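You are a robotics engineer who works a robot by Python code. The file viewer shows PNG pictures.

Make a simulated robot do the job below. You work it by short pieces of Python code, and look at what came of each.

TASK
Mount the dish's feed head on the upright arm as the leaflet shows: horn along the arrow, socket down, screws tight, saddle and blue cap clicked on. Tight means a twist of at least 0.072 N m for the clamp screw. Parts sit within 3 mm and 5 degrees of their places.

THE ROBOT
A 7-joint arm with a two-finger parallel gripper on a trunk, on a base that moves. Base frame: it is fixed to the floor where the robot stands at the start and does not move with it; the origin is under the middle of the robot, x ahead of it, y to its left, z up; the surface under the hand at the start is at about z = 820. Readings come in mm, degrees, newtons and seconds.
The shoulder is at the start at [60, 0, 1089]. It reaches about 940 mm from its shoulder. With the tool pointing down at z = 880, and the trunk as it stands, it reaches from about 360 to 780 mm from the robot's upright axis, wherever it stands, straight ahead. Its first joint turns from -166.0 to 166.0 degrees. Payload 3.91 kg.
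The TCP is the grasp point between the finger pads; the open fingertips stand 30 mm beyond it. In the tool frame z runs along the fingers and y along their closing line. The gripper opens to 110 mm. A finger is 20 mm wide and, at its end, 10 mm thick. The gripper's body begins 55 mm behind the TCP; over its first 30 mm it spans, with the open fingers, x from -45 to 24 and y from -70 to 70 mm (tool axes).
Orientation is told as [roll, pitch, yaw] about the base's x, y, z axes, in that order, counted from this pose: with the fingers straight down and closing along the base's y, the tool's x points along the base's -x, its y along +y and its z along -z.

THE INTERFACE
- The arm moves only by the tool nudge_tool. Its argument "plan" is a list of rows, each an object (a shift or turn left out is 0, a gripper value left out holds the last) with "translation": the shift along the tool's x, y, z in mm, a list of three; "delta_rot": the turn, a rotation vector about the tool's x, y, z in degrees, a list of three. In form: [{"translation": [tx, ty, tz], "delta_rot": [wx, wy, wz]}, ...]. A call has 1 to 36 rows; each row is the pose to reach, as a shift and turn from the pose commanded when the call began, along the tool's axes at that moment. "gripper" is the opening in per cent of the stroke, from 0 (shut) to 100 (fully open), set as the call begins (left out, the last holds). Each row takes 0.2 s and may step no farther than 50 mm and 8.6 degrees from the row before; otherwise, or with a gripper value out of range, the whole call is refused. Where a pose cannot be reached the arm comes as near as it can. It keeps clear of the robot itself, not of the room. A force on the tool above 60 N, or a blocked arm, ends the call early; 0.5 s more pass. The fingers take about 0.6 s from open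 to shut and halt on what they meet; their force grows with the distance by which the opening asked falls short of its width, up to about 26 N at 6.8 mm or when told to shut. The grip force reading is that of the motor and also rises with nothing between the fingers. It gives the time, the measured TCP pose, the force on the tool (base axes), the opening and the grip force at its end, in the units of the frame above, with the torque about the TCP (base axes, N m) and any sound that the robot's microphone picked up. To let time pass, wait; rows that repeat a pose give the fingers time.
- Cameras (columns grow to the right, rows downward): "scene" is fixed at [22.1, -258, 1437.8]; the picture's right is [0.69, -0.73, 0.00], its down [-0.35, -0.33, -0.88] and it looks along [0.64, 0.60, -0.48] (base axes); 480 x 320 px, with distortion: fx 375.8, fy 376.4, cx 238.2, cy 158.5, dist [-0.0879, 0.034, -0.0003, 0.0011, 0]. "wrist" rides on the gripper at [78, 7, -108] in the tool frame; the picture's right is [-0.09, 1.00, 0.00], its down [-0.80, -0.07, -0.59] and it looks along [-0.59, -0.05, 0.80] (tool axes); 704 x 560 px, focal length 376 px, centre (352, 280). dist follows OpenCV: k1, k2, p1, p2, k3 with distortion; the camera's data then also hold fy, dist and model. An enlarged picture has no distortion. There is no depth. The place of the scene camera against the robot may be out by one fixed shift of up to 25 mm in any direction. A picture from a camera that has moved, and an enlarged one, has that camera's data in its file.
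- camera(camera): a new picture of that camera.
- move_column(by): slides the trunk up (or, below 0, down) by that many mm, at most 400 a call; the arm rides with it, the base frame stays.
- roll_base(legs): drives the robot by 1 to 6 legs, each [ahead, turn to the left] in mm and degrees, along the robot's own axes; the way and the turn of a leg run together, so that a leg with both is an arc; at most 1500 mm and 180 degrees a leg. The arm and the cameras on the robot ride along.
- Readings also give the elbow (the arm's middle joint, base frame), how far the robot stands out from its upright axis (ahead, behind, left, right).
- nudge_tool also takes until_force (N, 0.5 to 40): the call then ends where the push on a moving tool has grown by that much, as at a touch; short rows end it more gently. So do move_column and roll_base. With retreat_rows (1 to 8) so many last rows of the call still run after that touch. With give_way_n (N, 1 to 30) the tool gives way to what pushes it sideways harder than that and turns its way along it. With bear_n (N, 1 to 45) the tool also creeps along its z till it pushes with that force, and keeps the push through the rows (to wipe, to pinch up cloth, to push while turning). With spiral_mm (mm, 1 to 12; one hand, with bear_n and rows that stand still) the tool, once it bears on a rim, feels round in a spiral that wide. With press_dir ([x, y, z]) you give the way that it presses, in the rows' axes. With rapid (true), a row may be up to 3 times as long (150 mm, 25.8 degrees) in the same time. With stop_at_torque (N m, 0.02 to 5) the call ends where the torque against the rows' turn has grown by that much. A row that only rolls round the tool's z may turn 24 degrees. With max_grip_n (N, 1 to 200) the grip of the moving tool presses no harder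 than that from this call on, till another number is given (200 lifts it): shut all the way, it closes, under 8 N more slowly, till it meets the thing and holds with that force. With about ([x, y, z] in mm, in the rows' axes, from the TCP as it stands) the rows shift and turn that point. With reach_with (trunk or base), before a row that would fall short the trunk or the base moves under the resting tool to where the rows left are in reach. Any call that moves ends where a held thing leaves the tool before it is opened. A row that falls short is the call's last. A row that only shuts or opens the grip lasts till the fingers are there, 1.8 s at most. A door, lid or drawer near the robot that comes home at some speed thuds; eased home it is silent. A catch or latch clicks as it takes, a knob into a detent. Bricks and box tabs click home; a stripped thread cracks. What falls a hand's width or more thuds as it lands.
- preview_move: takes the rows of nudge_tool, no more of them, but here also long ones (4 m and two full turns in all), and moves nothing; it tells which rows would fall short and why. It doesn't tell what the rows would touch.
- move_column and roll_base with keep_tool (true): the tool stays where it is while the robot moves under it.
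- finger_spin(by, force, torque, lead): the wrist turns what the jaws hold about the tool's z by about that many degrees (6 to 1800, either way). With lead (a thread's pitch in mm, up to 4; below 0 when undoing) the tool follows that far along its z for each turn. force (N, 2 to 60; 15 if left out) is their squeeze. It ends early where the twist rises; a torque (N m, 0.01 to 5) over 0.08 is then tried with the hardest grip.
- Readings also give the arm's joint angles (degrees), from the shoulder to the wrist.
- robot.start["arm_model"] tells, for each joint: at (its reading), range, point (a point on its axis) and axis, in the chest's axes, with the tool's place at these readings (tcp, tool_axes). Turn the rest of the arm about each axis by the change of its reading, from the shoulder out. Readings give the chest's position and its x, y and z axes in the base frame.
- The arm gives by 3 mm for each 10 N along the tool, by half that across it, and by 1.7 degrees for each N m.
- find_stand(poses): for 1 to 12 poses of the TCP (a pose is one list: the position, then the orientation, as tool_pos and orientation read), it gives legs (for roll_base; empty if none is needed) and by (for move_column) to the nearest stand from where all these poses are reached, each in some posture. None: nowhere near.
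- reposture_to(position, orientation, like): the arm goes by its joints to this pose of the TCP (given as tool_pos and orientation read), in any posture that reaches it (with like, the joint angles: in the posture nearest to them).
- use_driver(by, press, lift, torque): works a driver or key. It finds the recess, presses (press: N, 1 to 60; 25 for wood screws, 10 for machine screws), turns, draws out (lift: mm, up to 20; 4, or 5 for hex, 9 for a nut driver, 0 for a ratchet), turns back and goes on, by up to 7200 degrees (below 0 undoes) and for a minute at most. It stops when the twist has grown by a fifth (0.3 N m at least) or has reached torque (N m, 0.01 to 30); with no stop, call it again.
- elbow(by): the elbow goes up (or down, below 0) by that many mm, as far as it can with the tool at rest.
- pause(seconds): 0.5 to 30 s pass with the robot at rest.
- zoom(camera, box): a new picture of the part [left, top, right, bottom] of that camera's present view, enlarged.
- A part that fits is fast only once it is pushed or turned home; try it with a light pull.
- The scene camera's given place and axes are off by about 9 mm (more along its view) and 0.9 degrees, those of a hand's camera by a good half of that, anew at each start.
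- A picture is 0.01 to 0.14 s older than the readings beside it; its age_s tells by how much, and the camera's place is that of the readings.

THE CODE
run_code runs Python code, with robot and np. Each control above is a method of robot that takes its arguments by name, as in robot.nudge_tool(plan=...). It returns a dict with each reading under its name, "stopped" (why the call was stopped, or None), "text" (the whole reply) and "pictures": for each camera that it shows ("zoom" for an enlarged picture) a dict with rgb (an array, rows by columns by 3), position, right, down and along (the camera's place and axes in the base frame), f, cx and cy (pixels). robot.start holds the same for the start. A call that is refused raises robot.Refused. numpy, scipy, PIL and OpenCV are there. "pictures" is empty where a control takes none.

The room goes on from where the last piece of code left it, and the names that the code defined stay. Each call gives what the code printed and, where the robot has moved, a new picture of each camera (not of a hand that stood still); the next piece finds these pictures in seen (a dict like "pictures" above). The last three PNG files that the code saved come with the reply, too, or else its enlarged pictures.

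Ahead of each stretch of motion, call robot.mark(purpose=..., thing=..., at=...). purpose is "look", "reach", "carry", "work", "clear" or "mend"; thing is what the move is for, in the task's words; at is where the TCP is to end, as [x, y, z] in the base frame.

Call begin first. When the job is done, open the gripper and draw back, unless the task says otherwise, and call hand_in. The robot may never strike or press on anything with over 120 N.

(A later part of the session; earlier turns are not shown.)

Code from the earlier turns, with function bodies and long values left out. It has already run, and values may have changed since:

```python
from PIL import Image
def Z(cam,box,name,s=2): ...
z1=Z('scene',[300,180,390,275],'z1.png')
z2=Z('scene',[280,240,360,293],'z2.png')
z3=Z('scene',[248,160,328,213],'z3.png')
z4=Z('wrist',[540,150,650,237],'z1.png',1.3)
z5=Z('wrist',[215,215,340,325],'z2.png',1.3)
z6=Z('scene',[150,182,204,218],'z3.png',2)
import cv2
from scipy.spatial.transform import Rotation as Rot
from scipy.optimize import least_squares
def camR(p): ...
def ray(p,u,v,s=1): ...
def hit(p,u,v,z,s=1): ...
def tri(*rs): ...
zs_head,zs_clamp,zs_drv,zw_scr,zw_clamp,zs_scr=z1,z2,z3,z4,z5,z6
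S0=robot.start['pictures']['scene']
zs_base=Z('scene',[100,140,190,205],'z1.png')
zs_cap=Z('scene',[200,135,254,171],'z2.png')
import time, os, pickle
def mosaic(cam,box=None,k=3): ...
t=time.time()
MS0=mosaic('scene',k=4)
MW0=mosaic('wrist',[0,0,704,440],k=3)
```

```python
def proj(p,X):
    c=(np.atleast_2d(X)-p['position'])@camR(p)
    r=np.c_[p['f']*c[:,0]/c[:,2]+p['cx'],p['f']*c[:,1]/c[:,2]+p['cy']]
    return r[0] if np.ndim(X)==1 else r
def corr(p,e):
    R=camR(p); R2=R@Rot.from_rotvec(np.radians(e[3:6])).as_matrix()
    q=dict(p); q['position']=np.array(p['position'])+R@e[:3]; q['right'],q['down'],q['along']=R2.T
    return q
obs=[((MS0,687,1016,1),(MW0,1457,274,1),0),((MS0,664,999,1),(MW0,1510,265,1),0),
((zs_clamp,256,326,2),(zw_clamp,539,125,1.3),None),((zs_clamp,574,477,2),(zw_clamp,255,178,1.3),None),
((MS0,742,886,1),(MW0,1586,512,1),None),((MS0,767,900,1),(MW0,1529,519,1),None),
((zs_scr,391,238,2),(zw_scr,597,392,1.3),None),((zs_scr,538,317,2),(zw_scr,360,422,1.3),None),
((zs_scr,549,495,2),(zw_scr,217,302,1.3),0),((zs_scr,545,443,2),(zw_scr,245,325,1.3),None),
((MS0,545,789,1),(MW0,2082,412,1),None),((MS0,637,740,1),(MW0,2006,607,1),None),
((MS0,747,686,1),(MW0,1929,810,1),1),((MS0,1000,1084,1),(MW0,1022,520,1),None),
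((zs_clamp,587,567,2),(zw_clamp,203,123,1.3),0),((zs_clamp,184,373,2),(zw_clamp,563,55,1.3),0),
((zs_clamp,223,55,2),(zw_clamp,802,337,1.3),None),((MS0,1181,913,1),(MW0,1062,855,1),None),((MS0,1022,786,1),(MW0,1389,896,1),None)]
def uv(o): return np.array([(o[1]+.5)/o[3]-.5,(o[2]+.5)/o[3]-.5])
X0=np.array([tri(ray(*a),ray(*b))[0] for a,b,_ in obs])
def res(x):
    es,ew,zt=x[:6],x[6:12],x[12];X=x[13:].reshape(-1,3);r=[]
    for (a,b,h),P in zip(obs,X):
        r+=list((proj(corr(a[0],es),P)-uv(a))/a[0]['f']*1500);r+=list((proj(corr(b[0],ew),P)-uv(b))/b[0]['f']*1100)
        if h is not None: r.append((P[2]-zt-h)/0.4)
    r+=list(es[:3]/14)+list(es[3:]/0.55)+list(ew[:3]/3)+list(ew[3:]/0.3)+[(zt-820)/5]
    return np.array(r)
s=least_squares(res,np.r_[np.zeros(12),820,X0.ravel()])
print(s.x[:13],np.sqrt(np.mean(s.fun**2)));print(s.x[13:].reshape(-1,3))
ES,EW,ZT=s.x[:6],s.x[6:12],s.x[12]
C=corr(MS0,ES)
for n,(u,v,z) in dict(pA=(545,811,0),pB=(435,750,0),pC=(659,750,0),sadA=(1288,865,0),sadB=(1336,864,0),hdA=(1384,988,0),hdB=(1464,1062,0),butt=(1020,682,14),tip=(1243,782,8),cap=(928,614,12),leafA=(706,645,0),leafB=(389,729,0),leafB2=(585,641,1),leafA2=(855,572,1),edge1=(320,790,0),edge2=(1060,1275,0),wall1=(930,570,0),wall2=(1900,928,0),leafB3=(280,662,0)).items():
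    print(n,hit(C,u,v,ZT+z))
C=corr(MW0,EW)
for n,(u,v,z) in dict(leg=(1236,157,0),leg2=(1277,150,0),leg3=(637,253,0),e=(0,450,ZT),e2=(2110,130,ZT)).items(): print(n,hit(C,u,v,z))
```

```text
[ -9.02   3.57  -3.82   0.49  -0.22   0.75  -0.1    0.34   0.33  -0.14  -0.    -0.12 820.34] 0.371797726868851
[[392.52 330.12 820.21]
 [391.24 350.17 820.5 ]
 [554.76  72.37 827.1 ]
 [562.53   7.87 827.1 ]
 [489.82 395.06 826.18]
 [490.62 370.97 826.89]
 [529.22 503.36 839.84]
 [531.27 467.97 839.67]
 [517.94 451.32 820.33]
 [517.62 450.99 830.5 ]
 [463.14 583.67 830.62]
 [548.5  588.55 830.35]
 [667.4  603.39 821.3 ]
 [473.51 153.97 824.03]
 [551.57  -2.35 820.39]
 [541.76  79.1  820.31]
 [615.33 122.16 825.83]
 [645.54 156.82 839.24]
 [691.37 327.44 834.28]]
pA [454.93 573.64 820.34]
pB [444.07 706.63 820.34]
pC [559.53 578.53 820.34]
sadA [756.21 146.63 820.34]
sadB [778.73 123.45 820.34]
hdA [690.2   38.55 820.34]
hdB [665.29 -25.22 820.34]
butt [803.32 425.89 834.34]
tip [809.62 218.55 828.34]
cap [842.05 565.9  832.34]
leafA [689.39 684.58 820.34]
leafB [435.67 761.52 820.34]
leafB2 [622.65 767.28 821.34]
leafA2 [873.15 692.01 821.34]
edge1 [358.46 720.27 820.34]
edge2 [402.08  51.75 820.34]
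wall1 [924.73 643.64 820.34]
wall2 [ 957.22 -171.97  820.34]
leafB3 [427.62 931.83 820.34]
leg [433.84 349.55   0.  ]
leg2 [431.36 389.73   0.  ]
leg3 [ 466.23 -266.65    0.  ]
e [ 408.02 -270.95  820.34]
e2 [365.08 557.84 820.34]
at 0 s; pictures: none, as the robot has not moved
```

```python
AM=robot.start['arm_model']
Q0=np.array(AM['at']);QR=np.array(AM['range']);PT=np.array(AM['point']);AX=np.array(AM['axis']);AX/=np.linalg.norm(AX,axis=1)[:,None]
R0=np.diag([-1.,1,-1])
def o2R(o): return Rot.from_euler('xyz',o,degrees=True).as_matrix()@R0
def R2o(R): return Rot.from_matrix(R@R0.T).as_euler('xyz',degrees=True)
def rv(v): return Rot.from_rotvec(np.radians(np.array(v,float))).as_matrix()
def unit(v): v=np.array(v,float); return v/np.linalg.norm(v)
def Rzx(z,x):
    z=unit(z);x=np.array(x,float);x=unit(x-z*(x@z));return np.array([x,np.cross(z,x),z]).T
def az(a): return np.array([np.cos(np.radians(a)),np.sin(np.radians(a)),0])
UP=np.array([0,0,1.])
def FK(q,cp,cR=np.eye(3)):
    R=np.eye(3);t=np.zeros(3);pts=[]
    for i in range(7):
        pts.append(R@PT[i]+t)
        Ri=rv(AX[i]*(q[i]-Q0[i])); t=t+R@(PT[i]-Ri@PT[i]); R=R@Ri
    return cR@(R@np.array(AM['tcp'])+t)+cp, cR@R@np.array(AM['tool_axes']).T, np.array(pts)@cR.T+cp
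def IK(p,R,q,cp,cR=np.eye(3),w=0.02):
    def f(x):
        P,Rr,_=FK(x,cp,cR); return np.r_[P-p,np.degrees(Rot.from_matrix(Rr@R.T).as_rotvec())*4,w*(x-q)]
    s=least_squares(f,np.clip(q,QR[:,0]+.1,QR[:,1]-.1),bounds=(QR[:,0],QR[:,1])); return s.x,np.linalg.norm(s.fun[:6])
def chain(poses,q,cp,cR=np.eye(3),n=6):
    for name,p,R in poses:
        P,Rr,_=FK(q,cp,cR); w=Rot.from_matrix(R@Rr.T).as_rotvec(); em=0
        for t in np.linspace(0,1,n+1)[1:]:
            q,e=IK(P+(np.array(p)-P)*t,Rot.from_rotvec(w*t).as_matrix()@Rr,q,cp,cR); em=max(em,e)
        print(name,q.round(0),'err',round(e,1),round(em,1),'elbow',FK(q,cp,cR)[2][3].round(0))
    return q
def sd(a): return np.sin(np.radians(a))
def cd(a): return np.cos(np.radians(a))
sdir=az(-111);A=az(94.7)
poses=[('saddle',[780,146,865],o2R([0,0,-46])),('post',[502,642,980],o2R([0,0,4.7])),
('head',[705,20,855],Rzx(sdir*sd(62)-UP*cd(62),UP)),('headpl',[502,620,1010],Rzx(-UP*sd(62)-A*cd(62),A)),
('clamp',[558,40,855],o2R([0,0,-83])),('clamppl',[502,642,1020],o2R([0,0,4.7])),
('drv',[804,400,845],Rzx(az(-88)*cd(25)-UP*sd(25),UP)),('drive',[502,642,1180],o2R([0,0,0])),
('cap',[825,560,840],Rzx(az(10)*cd(30)-UP*sd(30),UP))]
for P in poses: chain([P],Q0,np.array([115,380,1089.]))
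print(robot.find_stand(poses=[list(map(float,np.r_[p,R2o(R)])) for _,p,R in poses])['text'])
C=corr(MS0,ES)
def hitv(p,u,v,xy,s=1):
    o,d=ray(p,u,v,s); t=((np.array(xy)-o[:2])@d[:2])/(d[:2]@d[:2]); return o+t*d
def hitp(p,u,v,P,n,s=1):
    o,d=ray(p,u,v,s); return o+d*((np.array(P)-o)@n)/(d@n)
print('post foot',hit(C,543,757,ZT+8)); print('post top',hitv(C,522,600,[502,642]))
print('leaf top',hitp(C,497,363,[436,761,820],az(92)),hitp(C,770,432,[689,684,820],az(92)))
print('head top',hitv(C,1460,834,[704,10]))
```

```text
saddle [ 31.  61.  18.  68. -20.  55.  36.] err 0.0 0.0 elbow [ 481.  211. 1244.]
post [ -3.  26.  43. 120. -26.  43.  58.] err 0.0 0.0 elbow [ 367.  415. 1418.]
head [ 25.  69.  12.  71. -78.  78. -41.] err 0.0 0.0 elbow [ 513.  234. 1188.]
headpl [-17.  29.  37. 111. -37.  73. 159.] err 0.0 0.0 elbow [ 372.  464. 1405.]
clamp [ 47.  45.   8. 103. -10.  33.  50.] err 0.0 0.0 elbow [ 377.  167. 1334.]
clamppl [  1.  22.  47. 118. -22.  48.  54.] err 0.0 0.0 elbow [ 343.  405. 1431.]
drv [ -9.  77.  19.  58. -77.  93. -41.] err 0.0 0.0 elbow [ 546.  454. 1140.]
drive [ 11.  10.  56. 103.  -8.  72.  47.] err 0.0 0.0 elbow [ 264.  394. 1460.]
cap [ 28.  88.  66. 102.  18. -57. 100.] err 0.0 0.0 elbow [ 527.  232. 1085.]
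legs: [[0.0, 63.4], [335.4, 0.0], [0.0, -63.4]]
by: 0.0
post foot [488.02 624.67 828.34]
post top [501.72 642.15 949.03]
leaf top [ 581.33  766.08 1080.75] [779.48 687.16 988.43]
head top [702.34  14.26 938.43]
at 0 s; pictures: scene, wrist
```

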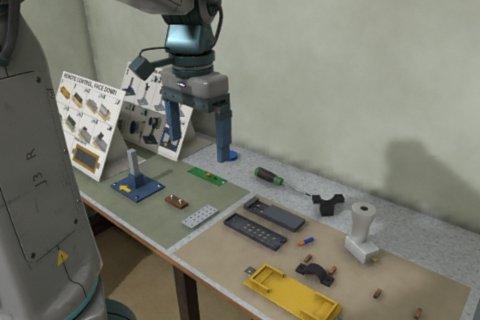

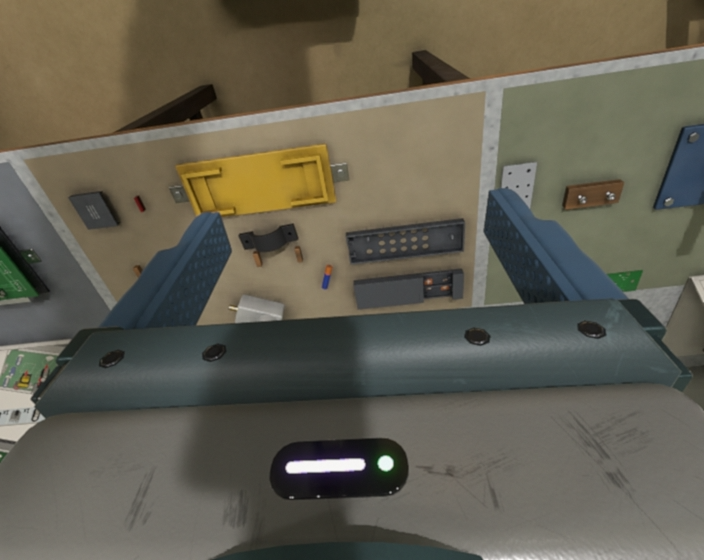

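```python
MS0h=mosaic('scene',[300,180,390,272],k=6)
MW0['pose']=(np.array(robot.start['tool_pos']),o2R(robot.start['orientation']))
LOG=[]
def show(r):
    global last
    last=r; LOG.append({k:v for k,v in r.items() if k!='pictures'})
    skip=('text','pictures','elbow','stands out','chest axes','robot x, y, heading','trunk travel left (down, up)')
    print('; '.join(f'{k}: {v}' for k,v in r.items() if k not in skip))
    return r
robot.mark(purpose='reach',thing='saddle',at=[493,522,1189])
r=robot.roll_base(legs=[[38,78],[306,0],[38,-78]]); show(r); print(r['text'])
p=robot.camera(camera='scene')['pictures']['scene'];print({k:v for k,v in p.items() if k!='rgb'})
```

```text
stopped: None; t: 8.8; tool_pos: [482.3, 521.6, 1191.8]; orientation: [-0.1, 0.0, -0.3]; force: [-0.5, -0.3, -0.4]; ft_torque: [0.03, -0.04, 0.0]; width: 109.9; grip_force: 0.0; joint angles: [23.3, -5.5, 49.3, 112.0, 4.4, 71.7, 24.4]; chest position: [109.5, 346.0, 1089.0]
t: 8.8
tool_pos: [482.3, 521.6, 1191.8]
orientation: [-0.1, 0.0, -0.3]
force: [-0.5, -0.3, -0.4]
ft_torque: [0.03, -0.04, 0.0]
width: 109.9
grip_force: 0.0
joint angles: [23.3, -5.5, 49.3, 112.0, 4.4, 71.7, 24.4]
elbow: [168.2, 377.0, 1468.2]
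trunk travel left (down, up): [-534.0, 76.0]
robot x, y, heading: [106.4, 344.3, -0.2]
stands out: [423.0, 252.0, 258.0, 258.0]
chest position: [109.5, 346.0, 1089.0]
chest axes: [[1.0, -0.0055, 0.0002], [0.0055, 1.0, -0.0001], [-0.0002, 0.0001, 1.0]]
{'position': array([  22.1, -258. , 1437.8]), 'right': array([ 0.69, -0.73,  0.  ]), 'down': array([-0.35, -0.33, -0.88]), 'along': array([ 0.64,  0.6 , -0.48]), 'f': 375.8, 'cx': 238.2, 'cy': 158.5, 'fy': 376.4, 'dist': array([-0.09,  0.03, -0.  ,  0.  ,  0.  ]), 'model': 'radial', 'age_s': 0.04}
at 9 s; pictures: scene, wrist, 056_zoom.png, 057_zoom.png, 058_zoom.png
```

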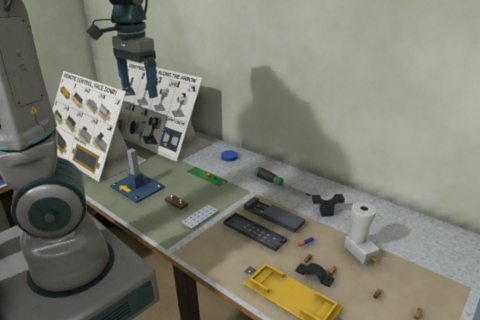

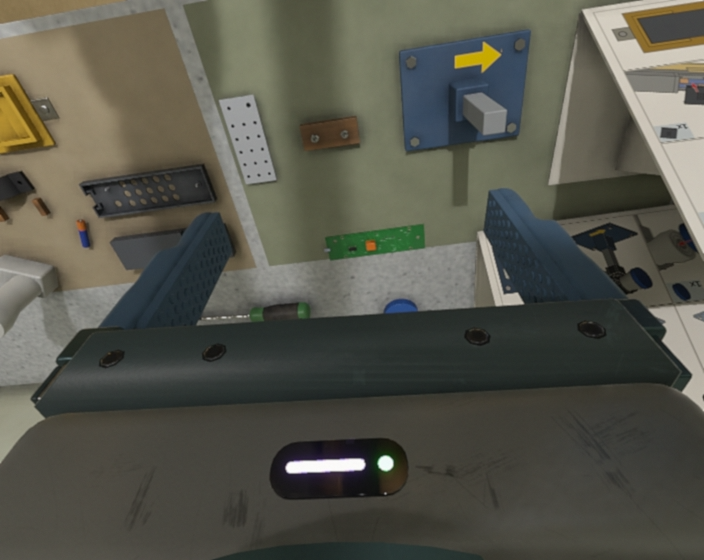

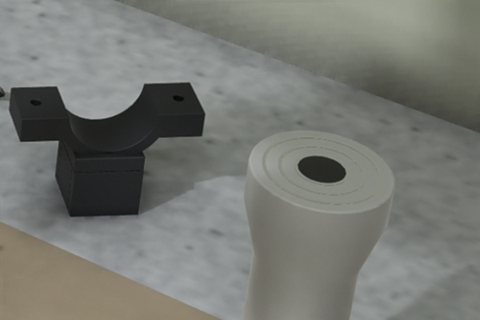

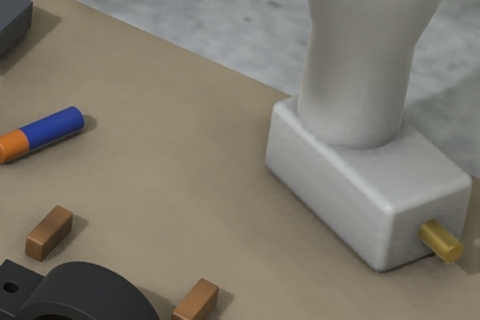

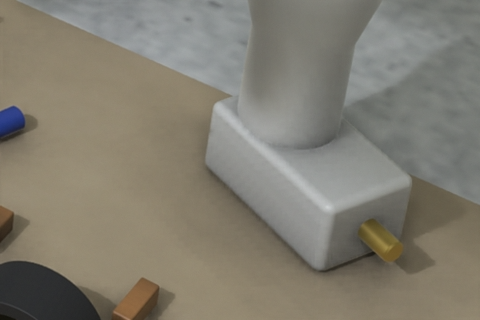

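```python
def save(p,name,s=1):
    im=Image.fromarray(p['rgb'] if isinstance(p,dict) else p)
    if s!=1: im=im.resize((int(im.width*s),int(im.height*s)),Image.LANCZOS)
    im.save(name)
def WM(box=[0,0,704,335],k=3):
    m=mosaic('wrist',box,k); m['pose']=(np.array(last['tool_pos']),o2R(last['orientation'])); m['log']=len(LOG)-1
    return m
MW1=WM()
L=mosaic('scene',[112,58,206,166],k=6)
save(L,'leaf.png',2); save(MW1,'mw1.png')
```

```text
at 9 s; pictures: leaf.png
```

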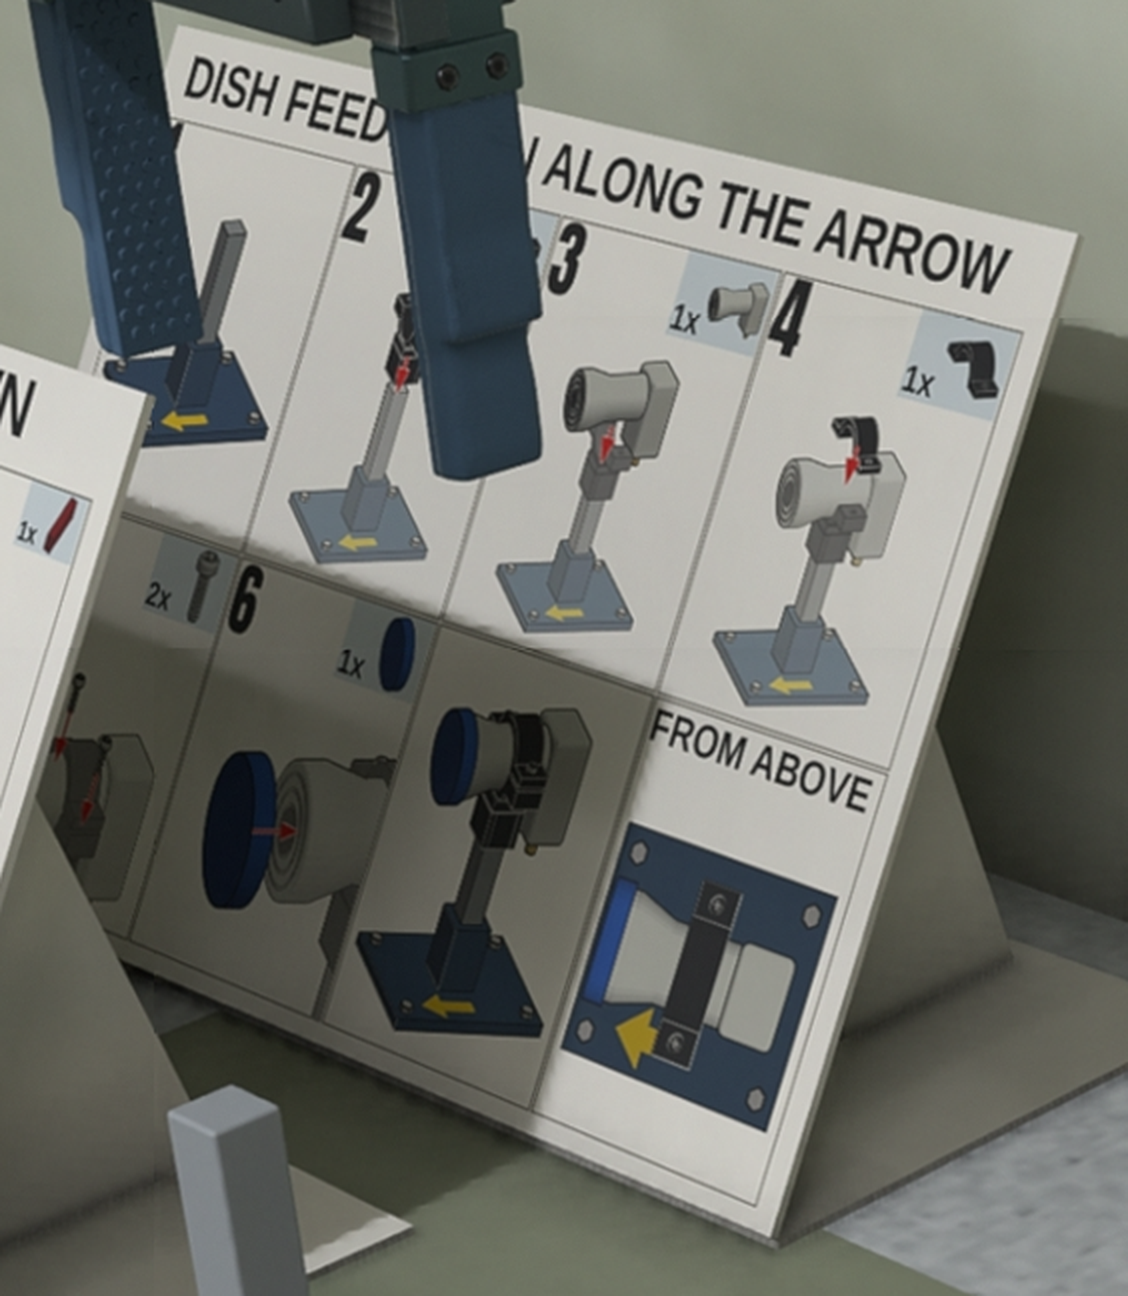

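View /workdir/runs/start0/mw1.png

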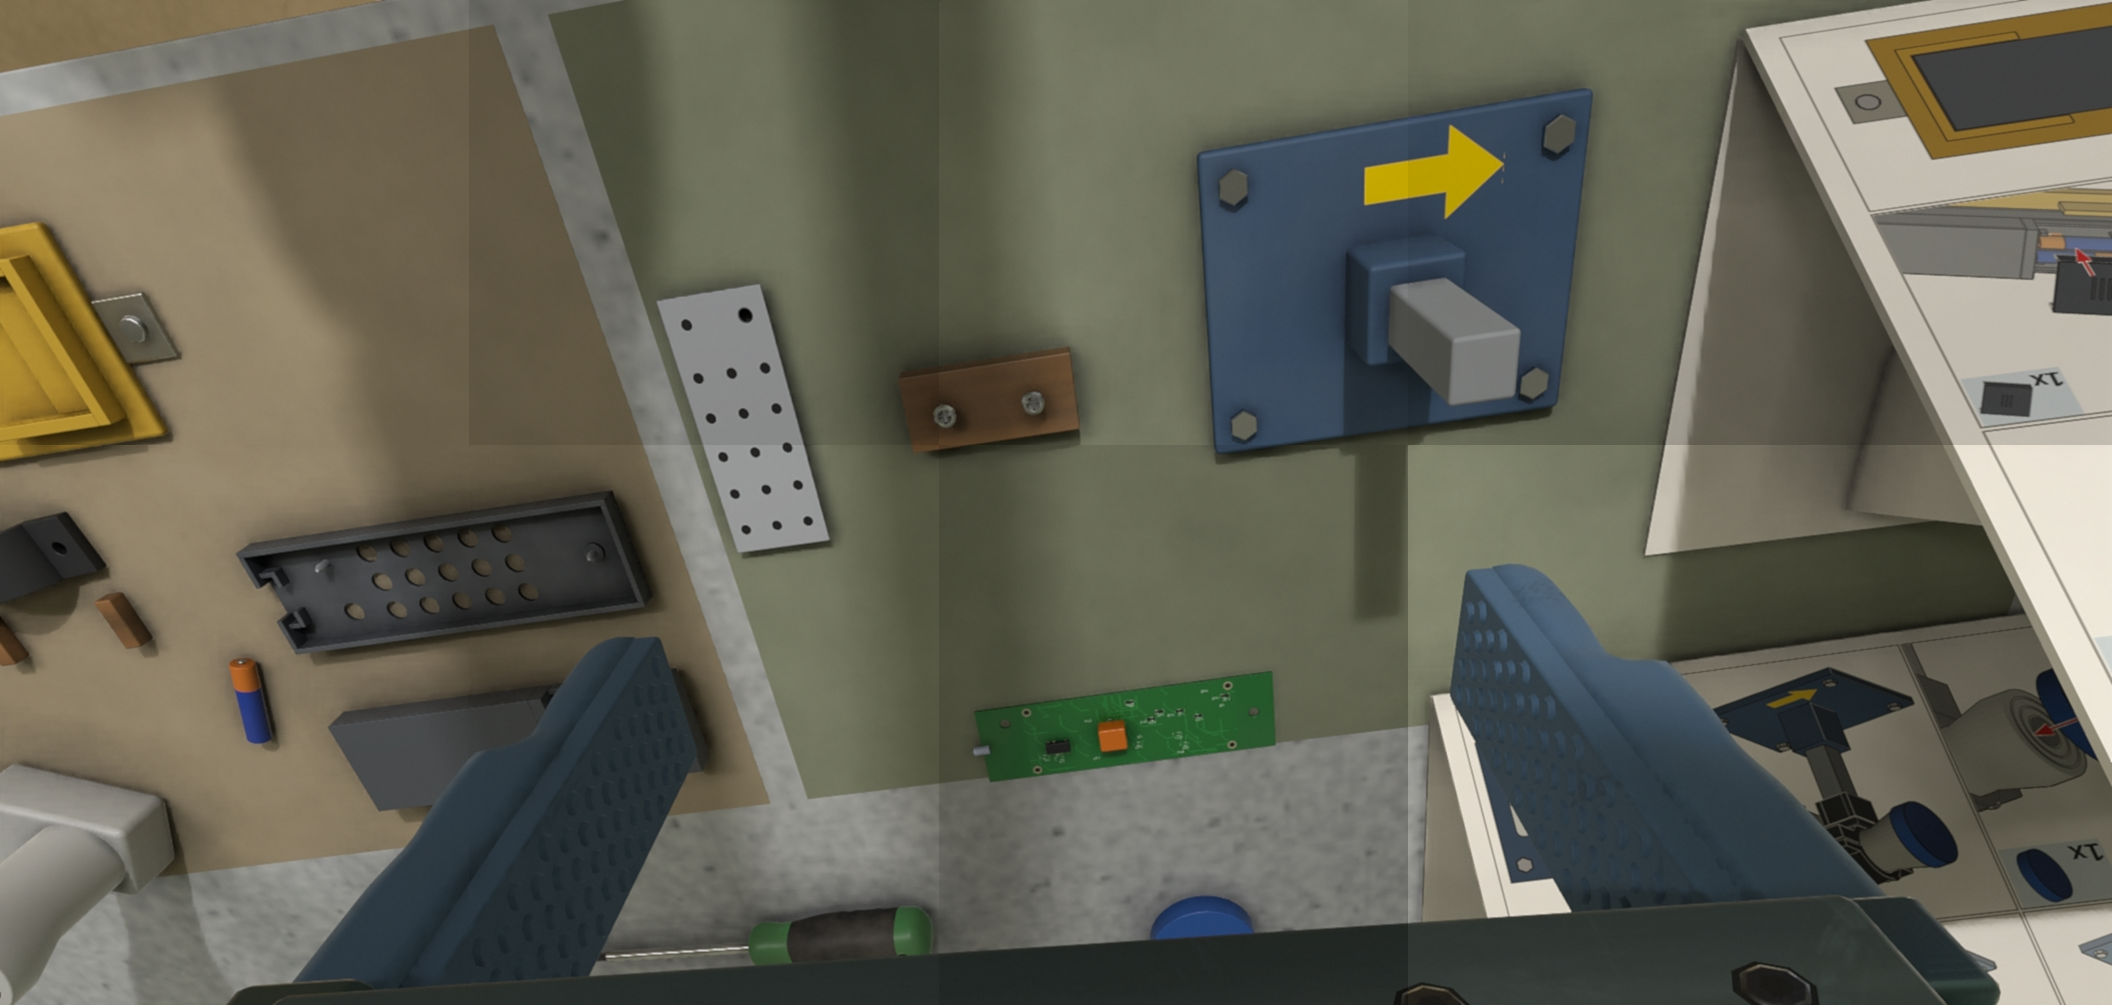

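```python
src=np.float32([[628,822],[838,899],[767,1132],[561,1046]])/2
dst=np.float32([[60,60],[60+130*7,60],[60+130*7,60+110*7],[60,60+110*7]])
Hh=cv2.getPerspectiveTransform(src,dst)
save(cv2.warpPerspective(L['rgb'],Hh,(1030,890),flags=cv2.INTER_CUBIC),'z1.png')
z=Z('wrist',[560,195,704,310],'z2.png',1.3)
zw1_post=Z('wrist',[420,60,537,153],'z3.png',1.5)
```

```text
at 9 s; pictures: z1.png, z2.png, z3.png
```

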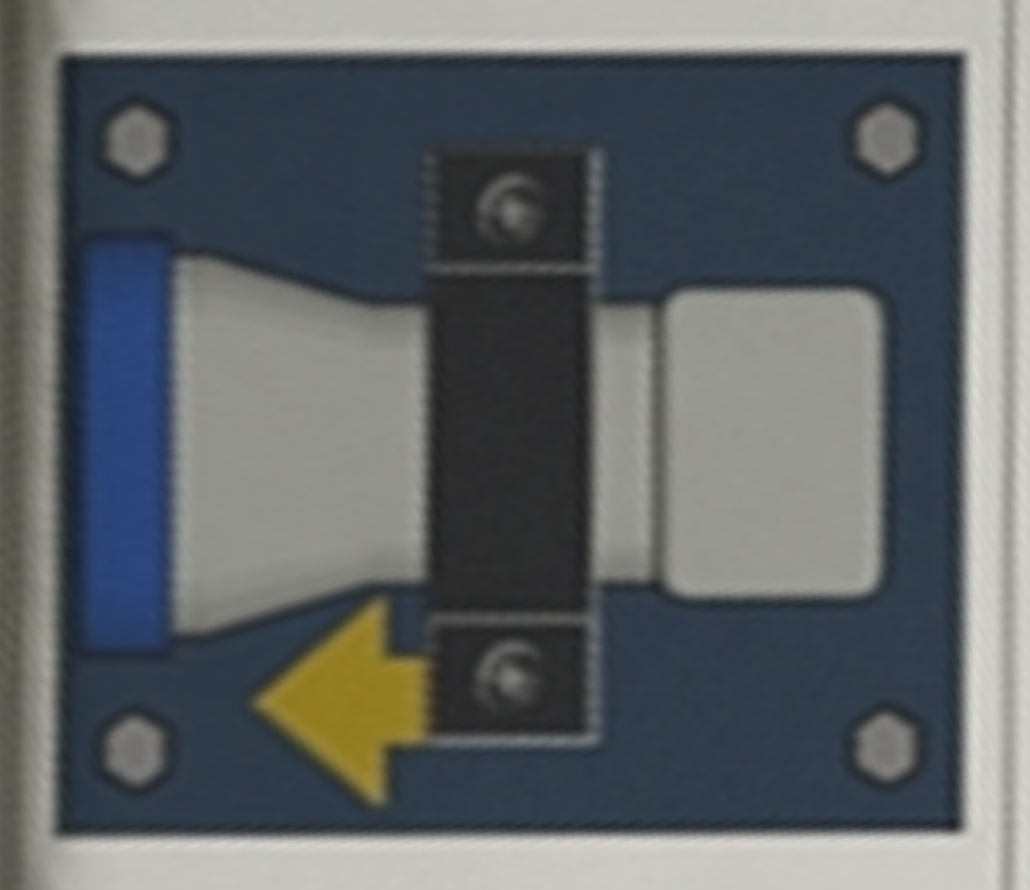

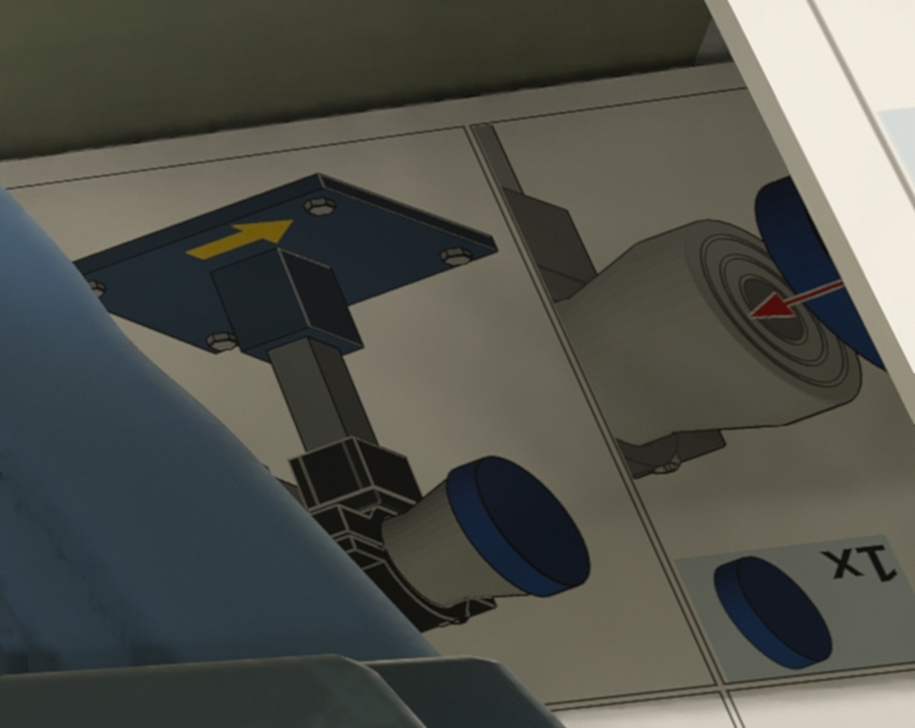

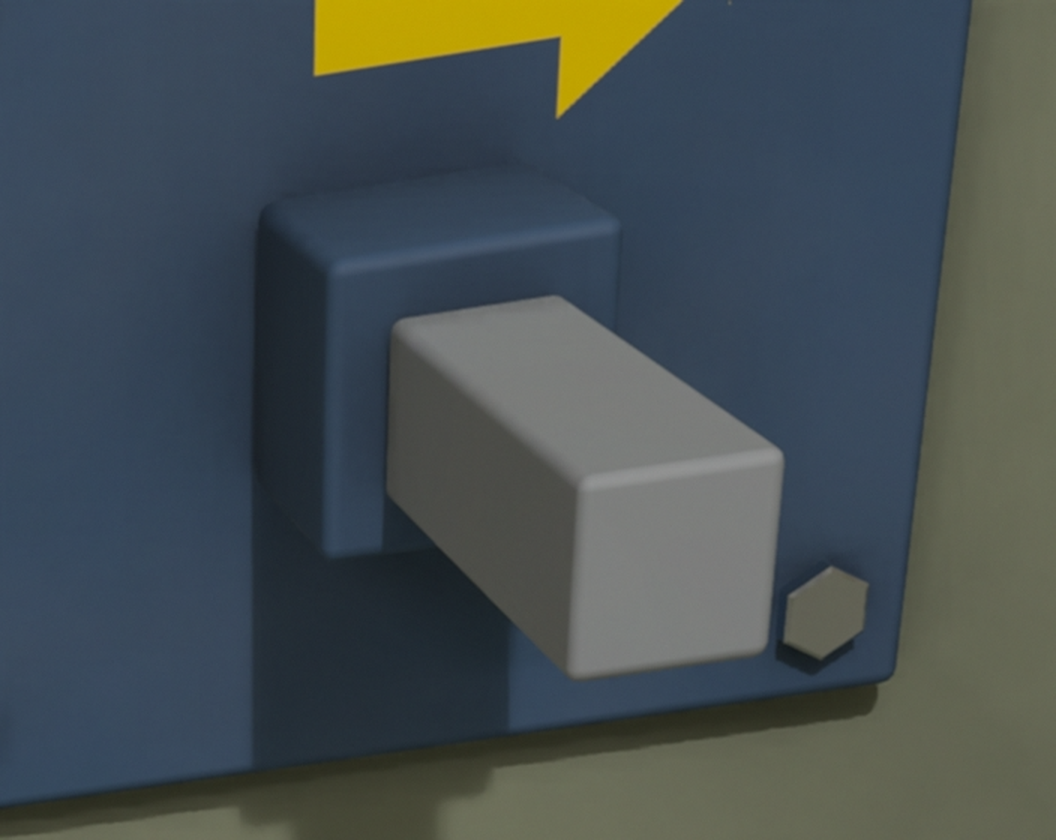

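```python
from scipy.sparse import lil_matrix
VE={}   # per-view pose errors (world shift, world rotvec about the TCP)
for p in (MS0,MS0h,zs_head,zs_clamp,zs_drv,zs_scr,zs_base,zs_cap,L): p['view']='S'
for p in (MW0,zw_scr,zw_clamp): p['view']=0; p['pose']=MW0['pose']
for p in (MW1,zw1_post): p['view']=1; p['pose']=MW1['pose']
VE[0]=np.zeros(6);VE[1]=np.zeros(6)
def cam(p,es=None,ew=None,ve=None):
    if p['view']=='S': return corr(p,ES if es is None else es)
    q=corr(p,EW if ew is None else ew); e=(VE if ve is None else ve).get(p['view'],np.zeros(6))
    D=rv(e[3:]);T=p['pose'][0]
    q['position']=T+e[:3]+D@(q['position']-T)
    for k in('right','down','along'): q[k]=D@q[k]
    return q
def tcp(p):
    e=VE[p['view']]; return p['pose'][0]+e[:3], rv(e[3:])@p['pose'][1]
PTS={}
for i,(a,b,h) in enumerate(obs): PTS[i]=dict(o=[a,b],h=h)
def add(n,*o,h=None): PTS.setdefault(n,dict(o=[],h=h))['o']+=[x if len(x)==4 else (*x,1) for x in o]
add(0,(MW1,495,24));add(1,(MW1,549,15));add(2,(MW1,59,547));add(4,(MW1,745,315));add(5,(MW1,686,325));add(6,(MW1,1033,403));add(7,(MW1,945,416))
add(10,(MW1,1233,187));add(11,(MW1,1244,425));add(12,(MW1,1272,671));add(13,(MW1,132,328));add(16,(MW1,242,661));add(17,(MW1,331,727))
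add('b3',(MW1,1559,133),(zs_base,184,430,2));add('gm',(MW1,807,799),(MS0,1004,766),h=0);add('tm',(MW1,770,803),(MS0,1026,776),h=0)
add('k1',(MW1,808,521),(MS0,829,827));add('k2',(MW1,746,529),(MS0,857,841));add('lf',(MW1,1645,556),(MS0,585,641))
def ortho(p,box,z,s=2):
    c=cam(p);x0,y0,x1,y1=box;w,h=int((x1-x0)*s),int((y1-y0)*s)
    K=np.array([[c['f'],0,c['cx']],[0,c['f'],c['cy']],[0,0,1]]);R=camR(c)
    Hm=K@R.T@np.array([[1/s,0,x0-c['position'][0]],[0,1/s,y0-c['position'][1]],[0,0,z-c['position'][2]]])
    return cv2.warpPerspective(p['rgb'],Hm,(w,h),flags=cv2.INTER_LINEAR|cv2.WARP_INVERSE_MAP)
PL={}
def planematch(a,b,box=(370,-250,940,770),sr=5,half=18,th=0.75):
    s=2;I=[];M=[]
    for p in(a,b):
        o=ortho(p,box,ZT,s).astype(np.float32).mean(2);M.append(o>0);o=np.log(o+5)
        I.append(cv2.GaussianBlur(o,(0,0),1.5)-cv2.GaussianBlur(o,(0,0),7))
    out=[];h=half*s;r=sr*s
    for y in range(h+r,I[0].shape[0]-h-r,h):
        for x in range(h+r,I[0].shape[1]-h-r,h):
            if not(M[0][y-h-r:y+h+r,x-h-r:x+h+r].all() and M[1][y-h-r:y+h+r,x-h-r:x+h+r].all()): continue
            T=I[0][y-h:y+h,x-h:x+h]
            if np.abs(T).max()>0.25: continue
            c=cv2.matchTemplate(I[1][y-h-r:y+h+r,x-h-r:x+h+r],T,cv2.TM_CCOEFF_NORMED)
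            _,mx,_,(i,j)=cv2.minMaxLoc(c)
            if mx<th or min(i,j)<1 or max(i,j)>=2*r: continue
            g=np.array([c[j,i+1]-c[j,i-1],c[j+1,i]-c[j-1,i]])/2;xy=(c[j+1,i+1]+c[j-1,i-1]-c[j+1,i-1]-c[j-1,i+1])/4
            Hs=np.array([[c[j,i+1]+c[j,i-1]-2*mx,xy],[xy,c[j+1,i]+c[j-1,i]-2*mx]]);ev=np.linalg.eigvalsh(-Hs)
            if ev[0]<0.25*ev[1]: continue
            d=np.array([i-r,j-r])-np.linalg.solve(Hs,g)
            P=np.array([box[0]+x/s,box[1]+y/s,ZT]);out.append(np.r_[proj(cam(a),P),proj(cam(b),P+np.r_[d/s,0])])
    if out: PL[(a['view'],b['view'])]=(a,b,np.array(out))
    return len(out)
def hits(c,U,z):
    d=np.c_[(U[:,0]-c['cx'])/c['f'],(U[:,1]-c['cy'])/c['f'],np.ones(len(U))]@camR(c).T
    return c['position']+d*((z-c['position'][2])/d[:,2])[:,None]
EXTRA=[]
def BA(free=None,verbose=True):
    global ES,EW,ZT
    vs=list(VE) if free is None else free
    def unpack(x):
        ve=dict(VE);ve.update({v:x[6*i:6*i+6] for i,v in enumerate(vs)});g=x[6*len(vs):]
        return (g[:6],g[6:12],g[12],ve) if free is None else (ES,EW,ZT,ve)
    def f(x,store=False):
        es,ew,zt,ve=unpack(x);cc={};r=[]
        def c(p):
            if id(p) not in cc: q=cam(p,es,ew,ve);q['R']=camR(q);cc[id(p)]=q
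            return cc[id(p)]
        for n,P in PTS.items():
            if len(P['o'])<2 or (free is not None and not any(o[0]['view'] in vs for o in P['o'])): continue
            A_=np.zeros((3,3));b_=np.zeros(3);rs=[]
            for o in P['o']:
                q=c(o[0]);u=uv(o);d=q['R']@np.array([(u[0]-q['cx'])/q['f'],(u[1]-q['cy'])/q['f'],1]);d/=np.sqrt(d@d)
                M=(np.eye(3)-np.outer(d,d));w=1/0.5 if o[0]['view']=='S' else 1/0.3
                A_+=w*w*M;b_+=w*w*M@q['position'];rs.append((w*M,q['position']))
            X=np.linalg.solve(A_,b_);rr=[M@(X-o) for M,o in rs];r+=rr
            if P['h'] is not None: r.append([(X[2]-zt-P['h'])/0.5])
            if store: P['X']=X;P['r']=[round(float(np.linalg.norm(v)),1) for v in rr]
        for k,(a,b,U) in PL.items():
            if free is not None and not(k[0] in vs or k[1] in vs): continue
            d=(hits(c(a),U[:,:2],zt)-hits(c(b),U[:,2:],zt))[:,:2];r.append(d.ravel()/(0.5 if 'S' in k else 0.25))
            if store and verbose: print(k,len(U),'median',np.median(np.linalg.norm(d,axis=1)).round(2),end='; ')
        for v in vs: r+=[ve[v][:3]/1.0,ve[v][3:]/0.12]
        if free is None:
            r+=[es[:3]/14,es[3:]/0.55,ew[:3]/3,ew[3:]/0.3,[(zt-820)/4]]
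            for e in EXTRA: r.append(e(es,ew,zt,ve))
        return np.concatenate(r)
    x0=np.concatenate([VE[v] for v in vs]+([ES,EW,[ZT]] if free is None else []))
    s=least_squares(f,x0,loss='cauchy',f_scale=2.0,max_nfev=40);f(s.x,True)
    ES,EW,ZT,ve=unpack(s.x);VE.update(ve)
    if verbose: print('\nES',ES,'EW',EW,'ZT',round(ZT,2));print({v:VE[v] for v in vs})
BA()
print(planematch(MW0,MW1),planematch(MS0,MW0),planematch(MS0,MW1))
BA()
for n,P in PTS.items(): print(n,P['X'],P['r'])
```

```text
ES [ -9.32   1.83 -12.3    0.35  -0.08   0.85] EW [ 0.08  1.61 -1.04  0.04 -0.11 -0.14] ZT 815.79
{0: array([ 0.3 ,  0.4 ,  0.23, -0.03, -0.05, -0.05]), 1: array([-0.23, -0.4 , -0.04,  0.01,  0.07,  0.06])}
30 53 95
(0, 1) 30 median 0.27; ('S', 0) 53 median 0.18; ('S', 1) 95 median 0.1; 
ES [ -9.94   3.51 -10.37   0.42  -0.04   0.89] EW [ 0.04  1.47 -0.84  0.08 -0.19 -0.08] ZT 816.83
{0: array([ 0.58,  0.57,  0.5 , -0.01,  0.02, -0.05]), 1: array([-0.5 , -0.57, -0.32, -0.02, -0.  ,  0.04])}
0 [392.85 331.51 815.76] [1.5, 0.6, 1.3]
1 [391.73 351.49 816.85] [1.5, 1.2, 0.6]
2 [555.87  70.14 823.26] [0.4, 0.3, 0.6]
3 [563.61   4.89 823.39] [0.1, 0.0]
4 [491.24 396.15 822.67] [0.1, 0.0, 0.1]
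5 [492.43 372.16 822.77] [0.4, 0.7, 0.6]
6 [531.4  505.45 836.06] [1.2, 0.3, 0.5]
7 [533.29 469.8  835.85] [1.0, 0.4, 0.9]
8 [519.72 452.71 816.76] [0.4, 0.2]
9 [519.31 452.24 827.22] [1.0, 0.6]
10 [464.62 585.74 827.87] [0.6, 0.4, 0.1]
11 [550.31 590.1  827.67] [0.3, 0.5, 0.4]
12 [670.58 605.32 817.19] [1.1, 0.6, 1.1]
13 [473.71 152.76 821.02] [0.6, 0.7, 0.7]
14 [552.36  -5.42 816.93] [0.3, 0.2]
15 [542.98  76.93 816.39] [0.5, 0.3]
16 [617.5  120.23 821.63] [0.4, 0.5, 0.3]
17 [648.97 155.34 834.22] [1.8, 2.3, 1.3]
18 [694.36 327.21 830.24] [2.5, 1.5]
b3 [458.79 700.95 827.9 ] [0.4, 0.6]
gm [722.18 367.27 817.55] [0.4, 0.6]
tm [723.72 347.12 816.47] [0.0, 0.0]
k1 [575.14 402.15 822.75] [0.3, 0.6]
k2 [575.88 374.62 823.62] [0.5, 0.8]
lf [626.99 769.99 818.3 ] [0.7, 1.2]
at 9 s; pictures: none, as the robot has not moved
```

```python
from scipy.interpolate import PchipInterpolator
from scipy.ndimage import gaussian_filter1d
def H(p,u,v,z,s=1): return hit(cam(p),u,v,z,s)
def T3(*os): return tri(*[ray(cam(o[0]),*o[1:]) for o in os])
a,b=H(zs_head,319,240,ZT,2),H(zs_head,397,239,ZT,2);print(a,b,np.linalg.norm(a-b),np.degrees(np.arctan2(*(b-a)[1::-1])))
for h in(45,50,55,60):
    c,d=H(zs_head,280,114,ZT+h,2),H(zs_head,441,109,ZT+h,2);print(h,(c+d)/2,np.linalg.norm(c-d),np.degrees(np.arctan2(*(d-c)[1::-1])),np.linalg.norm(((c+d)/2-(a+b)/2)[:2]))
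for w,s_ in (((580,478),(346,123)),((782,450),(305,103)),((767,654),(357,84)),((568,678),(396,102))):
    print(T3((zw1_post,*w,1.5),(zs_base,*s_,2)))
CMD=[tcp(MW1)[0].copy(),tcp(MW1)[1].copy()]
def rows_of(poses):
    p0,R_=CMD
    return [dict(translation=[round(float(x),3) for x in R_.T@(p-p0)],delta_rot=[round(float(x),3) for x in np.degrees(Rot.from_matrix(R_.T@R).as_rotvec())]) for p,R in poses]
def path(wps,v=42,w=7.5,smooth=0.9,ease=1.5,start=None):
    # dense polyline through the waypoints, rounded at the corners, eased at both ends
    P=[(CMD if start is None else start)[0]];Rs=[(CMD if start is None else start)[1]]
    for p,R in wps: P.append(np.array(p,float));Rs.append(Rs[-1] if R is None else R)
    T=[0.]
    for i in range(1,len(P)): T.append(T[-1]+max(np.linalg.norm(P[i]-P[i-1])/v,np.degrees(Rot.from_matrix(Rs[i]@Rs[i-1].T).magnitude())/w,1e-3))
    from scipy.spatial.transform import Slerp
    N=400;t=np.linspace(0,T[-1],N);Pd=np.array([np.interp(t,T,np.array(P)[:,k]) for k in range(3)]).T
    Qd=Slerp(T,Rot.from_matrix(np.array(Rs)))(np.clip(t,0,T[-1])).as_quat()
    for i in range(1,N):
        if Qd[i]@Qd[i-1]<0: Qd[i]*=-1
    D=np.c_[Pd,Qd]
    if len(P)>2 and smooth>0:
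        E=np.r_[2*D[0]-D[:0:-1],D,2*D[-1]-D[-2::-1]];D=gaussian_filter1d(E,min(smooth/T[-1]*N,N/6),axis=0)[N-1:2*N-1]
    e=min(ease,T[-1]);n=max(1,int(np.ceil(T[-1]+e)));u=np.linspace(0,n,2001);sp=np.minimum(1,np.minimum(u,n-u)/max(e,1e-3));s=np.cumsum(sp);s=s/s[-1]*T[-1]
    ts=np.interp(np.arange(1,n+1),u,s);O=np.array([np.interp(ts,t,D[:,k]) for k in range(7)]).T
    return [(o[:3],Rot.from_quat(o[3:]).as_matrix()) for o in O]
def meas(): return np.array(last['tool_pos']),o2R(last['orientation'])
def run(poses,hold=0,**kw):
    poses=list(poses)+[poses[-1]]*hold
    r=show(robot.nudge_tool(plan=rows_of(poses),**kw))
    if r['stopped'] is None and not any(k in kw for k in('bear_n','give_way_n')): CMD[0],CMD[1]=poses[-1][0].copy(),poses[-1][1].copy()
    else: CMD[0],CMD[1]=meas()
    LOG[-1]['cmd']=(CMD[0].copy(),CMD[1].copy())
    print('  cmd',CMD[0],R2o(CMD[1]),'meas-cmd',meas()[0]-CMD[0],np.degrees(Rot.from_matrix(meas()[1]@CMD[1].T).as_rotvec()))
    return r
def go(wps,v=42,w=7.5,smooth=0.9,ease=1.5,hold=0,**kw): return run(path(wps,v,w,smooth,ease),hold,**kw)
def prev(wps,**k):
    P=path(wps,**k);print(len(P),'rows:',robot.preview_move(plan=rows_of(P))['text'])
prev([([700,220,1080],o2R([0,0,-35])),([780,146,965],o2R([0,0,-46]))])
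```

```text
[758.61 143.28 816.83] [780.54 119.87 816.83] 32.078948431821736 -46.857543853571585
45 [790.87 148.31 861.83] 66.8622247665833 -45.044485299934735 27.08762581350181
50 [784.09 144.79 866.83] 66.28369507437613 -45.04448529993463 19.635992960801413
55 [777.32 141.28 871.83] 65.70516538216887 -45.04448529993473 12.411688401149188
60 [770.54 137.76 876.83] 65.12663568996162 -45.044485299934685 6.25882101070362
(array([495.77, 635.16, 945.52]), [0.68, 0.68])
(array([494.44, 654.25, 946.4 ]), [0.28, 0.28])
(array([513.9 , 656.27, 944.85]), [0.01, 0.01])
(array([514.51, 636.45, 945.09]), [0.17, 0.17])
15 rows: every row is in reach
at 9 s; pictures: scene, wrist
```

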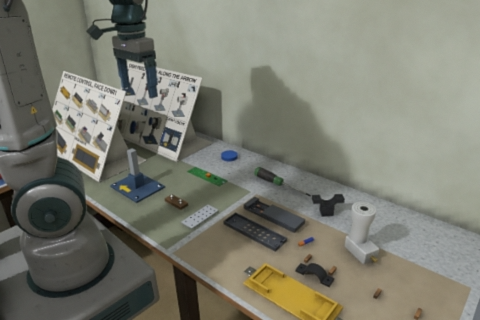

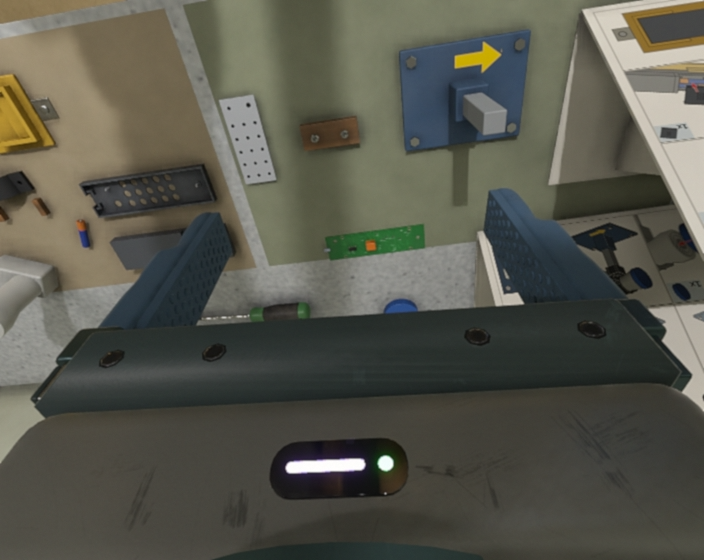

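```python
robot.mark(purpose='reach',thing='saddle',at=[781,143,853])
go([([730,200,1070],o2R([0,0,-38])),([781,143,950],o2R([0,0,-45.5]))],gripper=52,hold=1)
NV=1
def WM(box=[0,0,704,335],k=3,new=True):
    global NV
    m=mosaic('wrist',box,k); m['pose']=meas(); m['log']=len(LOG)-1; m['cmd']=(CMD[0].copy(),CMD[1].copy()); m['width']=last['width']
    if new: NV+=1; VE[NV]=np.zeros(6)
    m['view']=NV
    return m
def SM(box,k=6):
    m=mosaic('scene',box,k);m['view']='S';return m
MW2=WM();save(MW2,'mw.png',0.9)
```

```text
stopped: None; t: 12.4; tool_pos: [779.7, 142.8, 945.9]; orientation: [0.0, 0.3, -45.7]; force: [0.7, 0.6, 0.0]; ft_torque: [0.04, 0.0, 0.02]; width: 57.5; grip_force: 0.0; joint angles: [30.1, 53.7, 22.5, 68.4, -20.4, 61.9, 39.0]; joints allow a turn about the tool's z of: [170.0, -230.0]; chest position: [109.8, 345.8, 1089.5]
  cmd [781. 143. 950.] [  0.    0.  -45.5] meas-cmd [-1.3 -0.2 -4.1] [ 0.21  0.21 -0.2 ]
at 12 s; pictures: scene, wrist, mw.png
```

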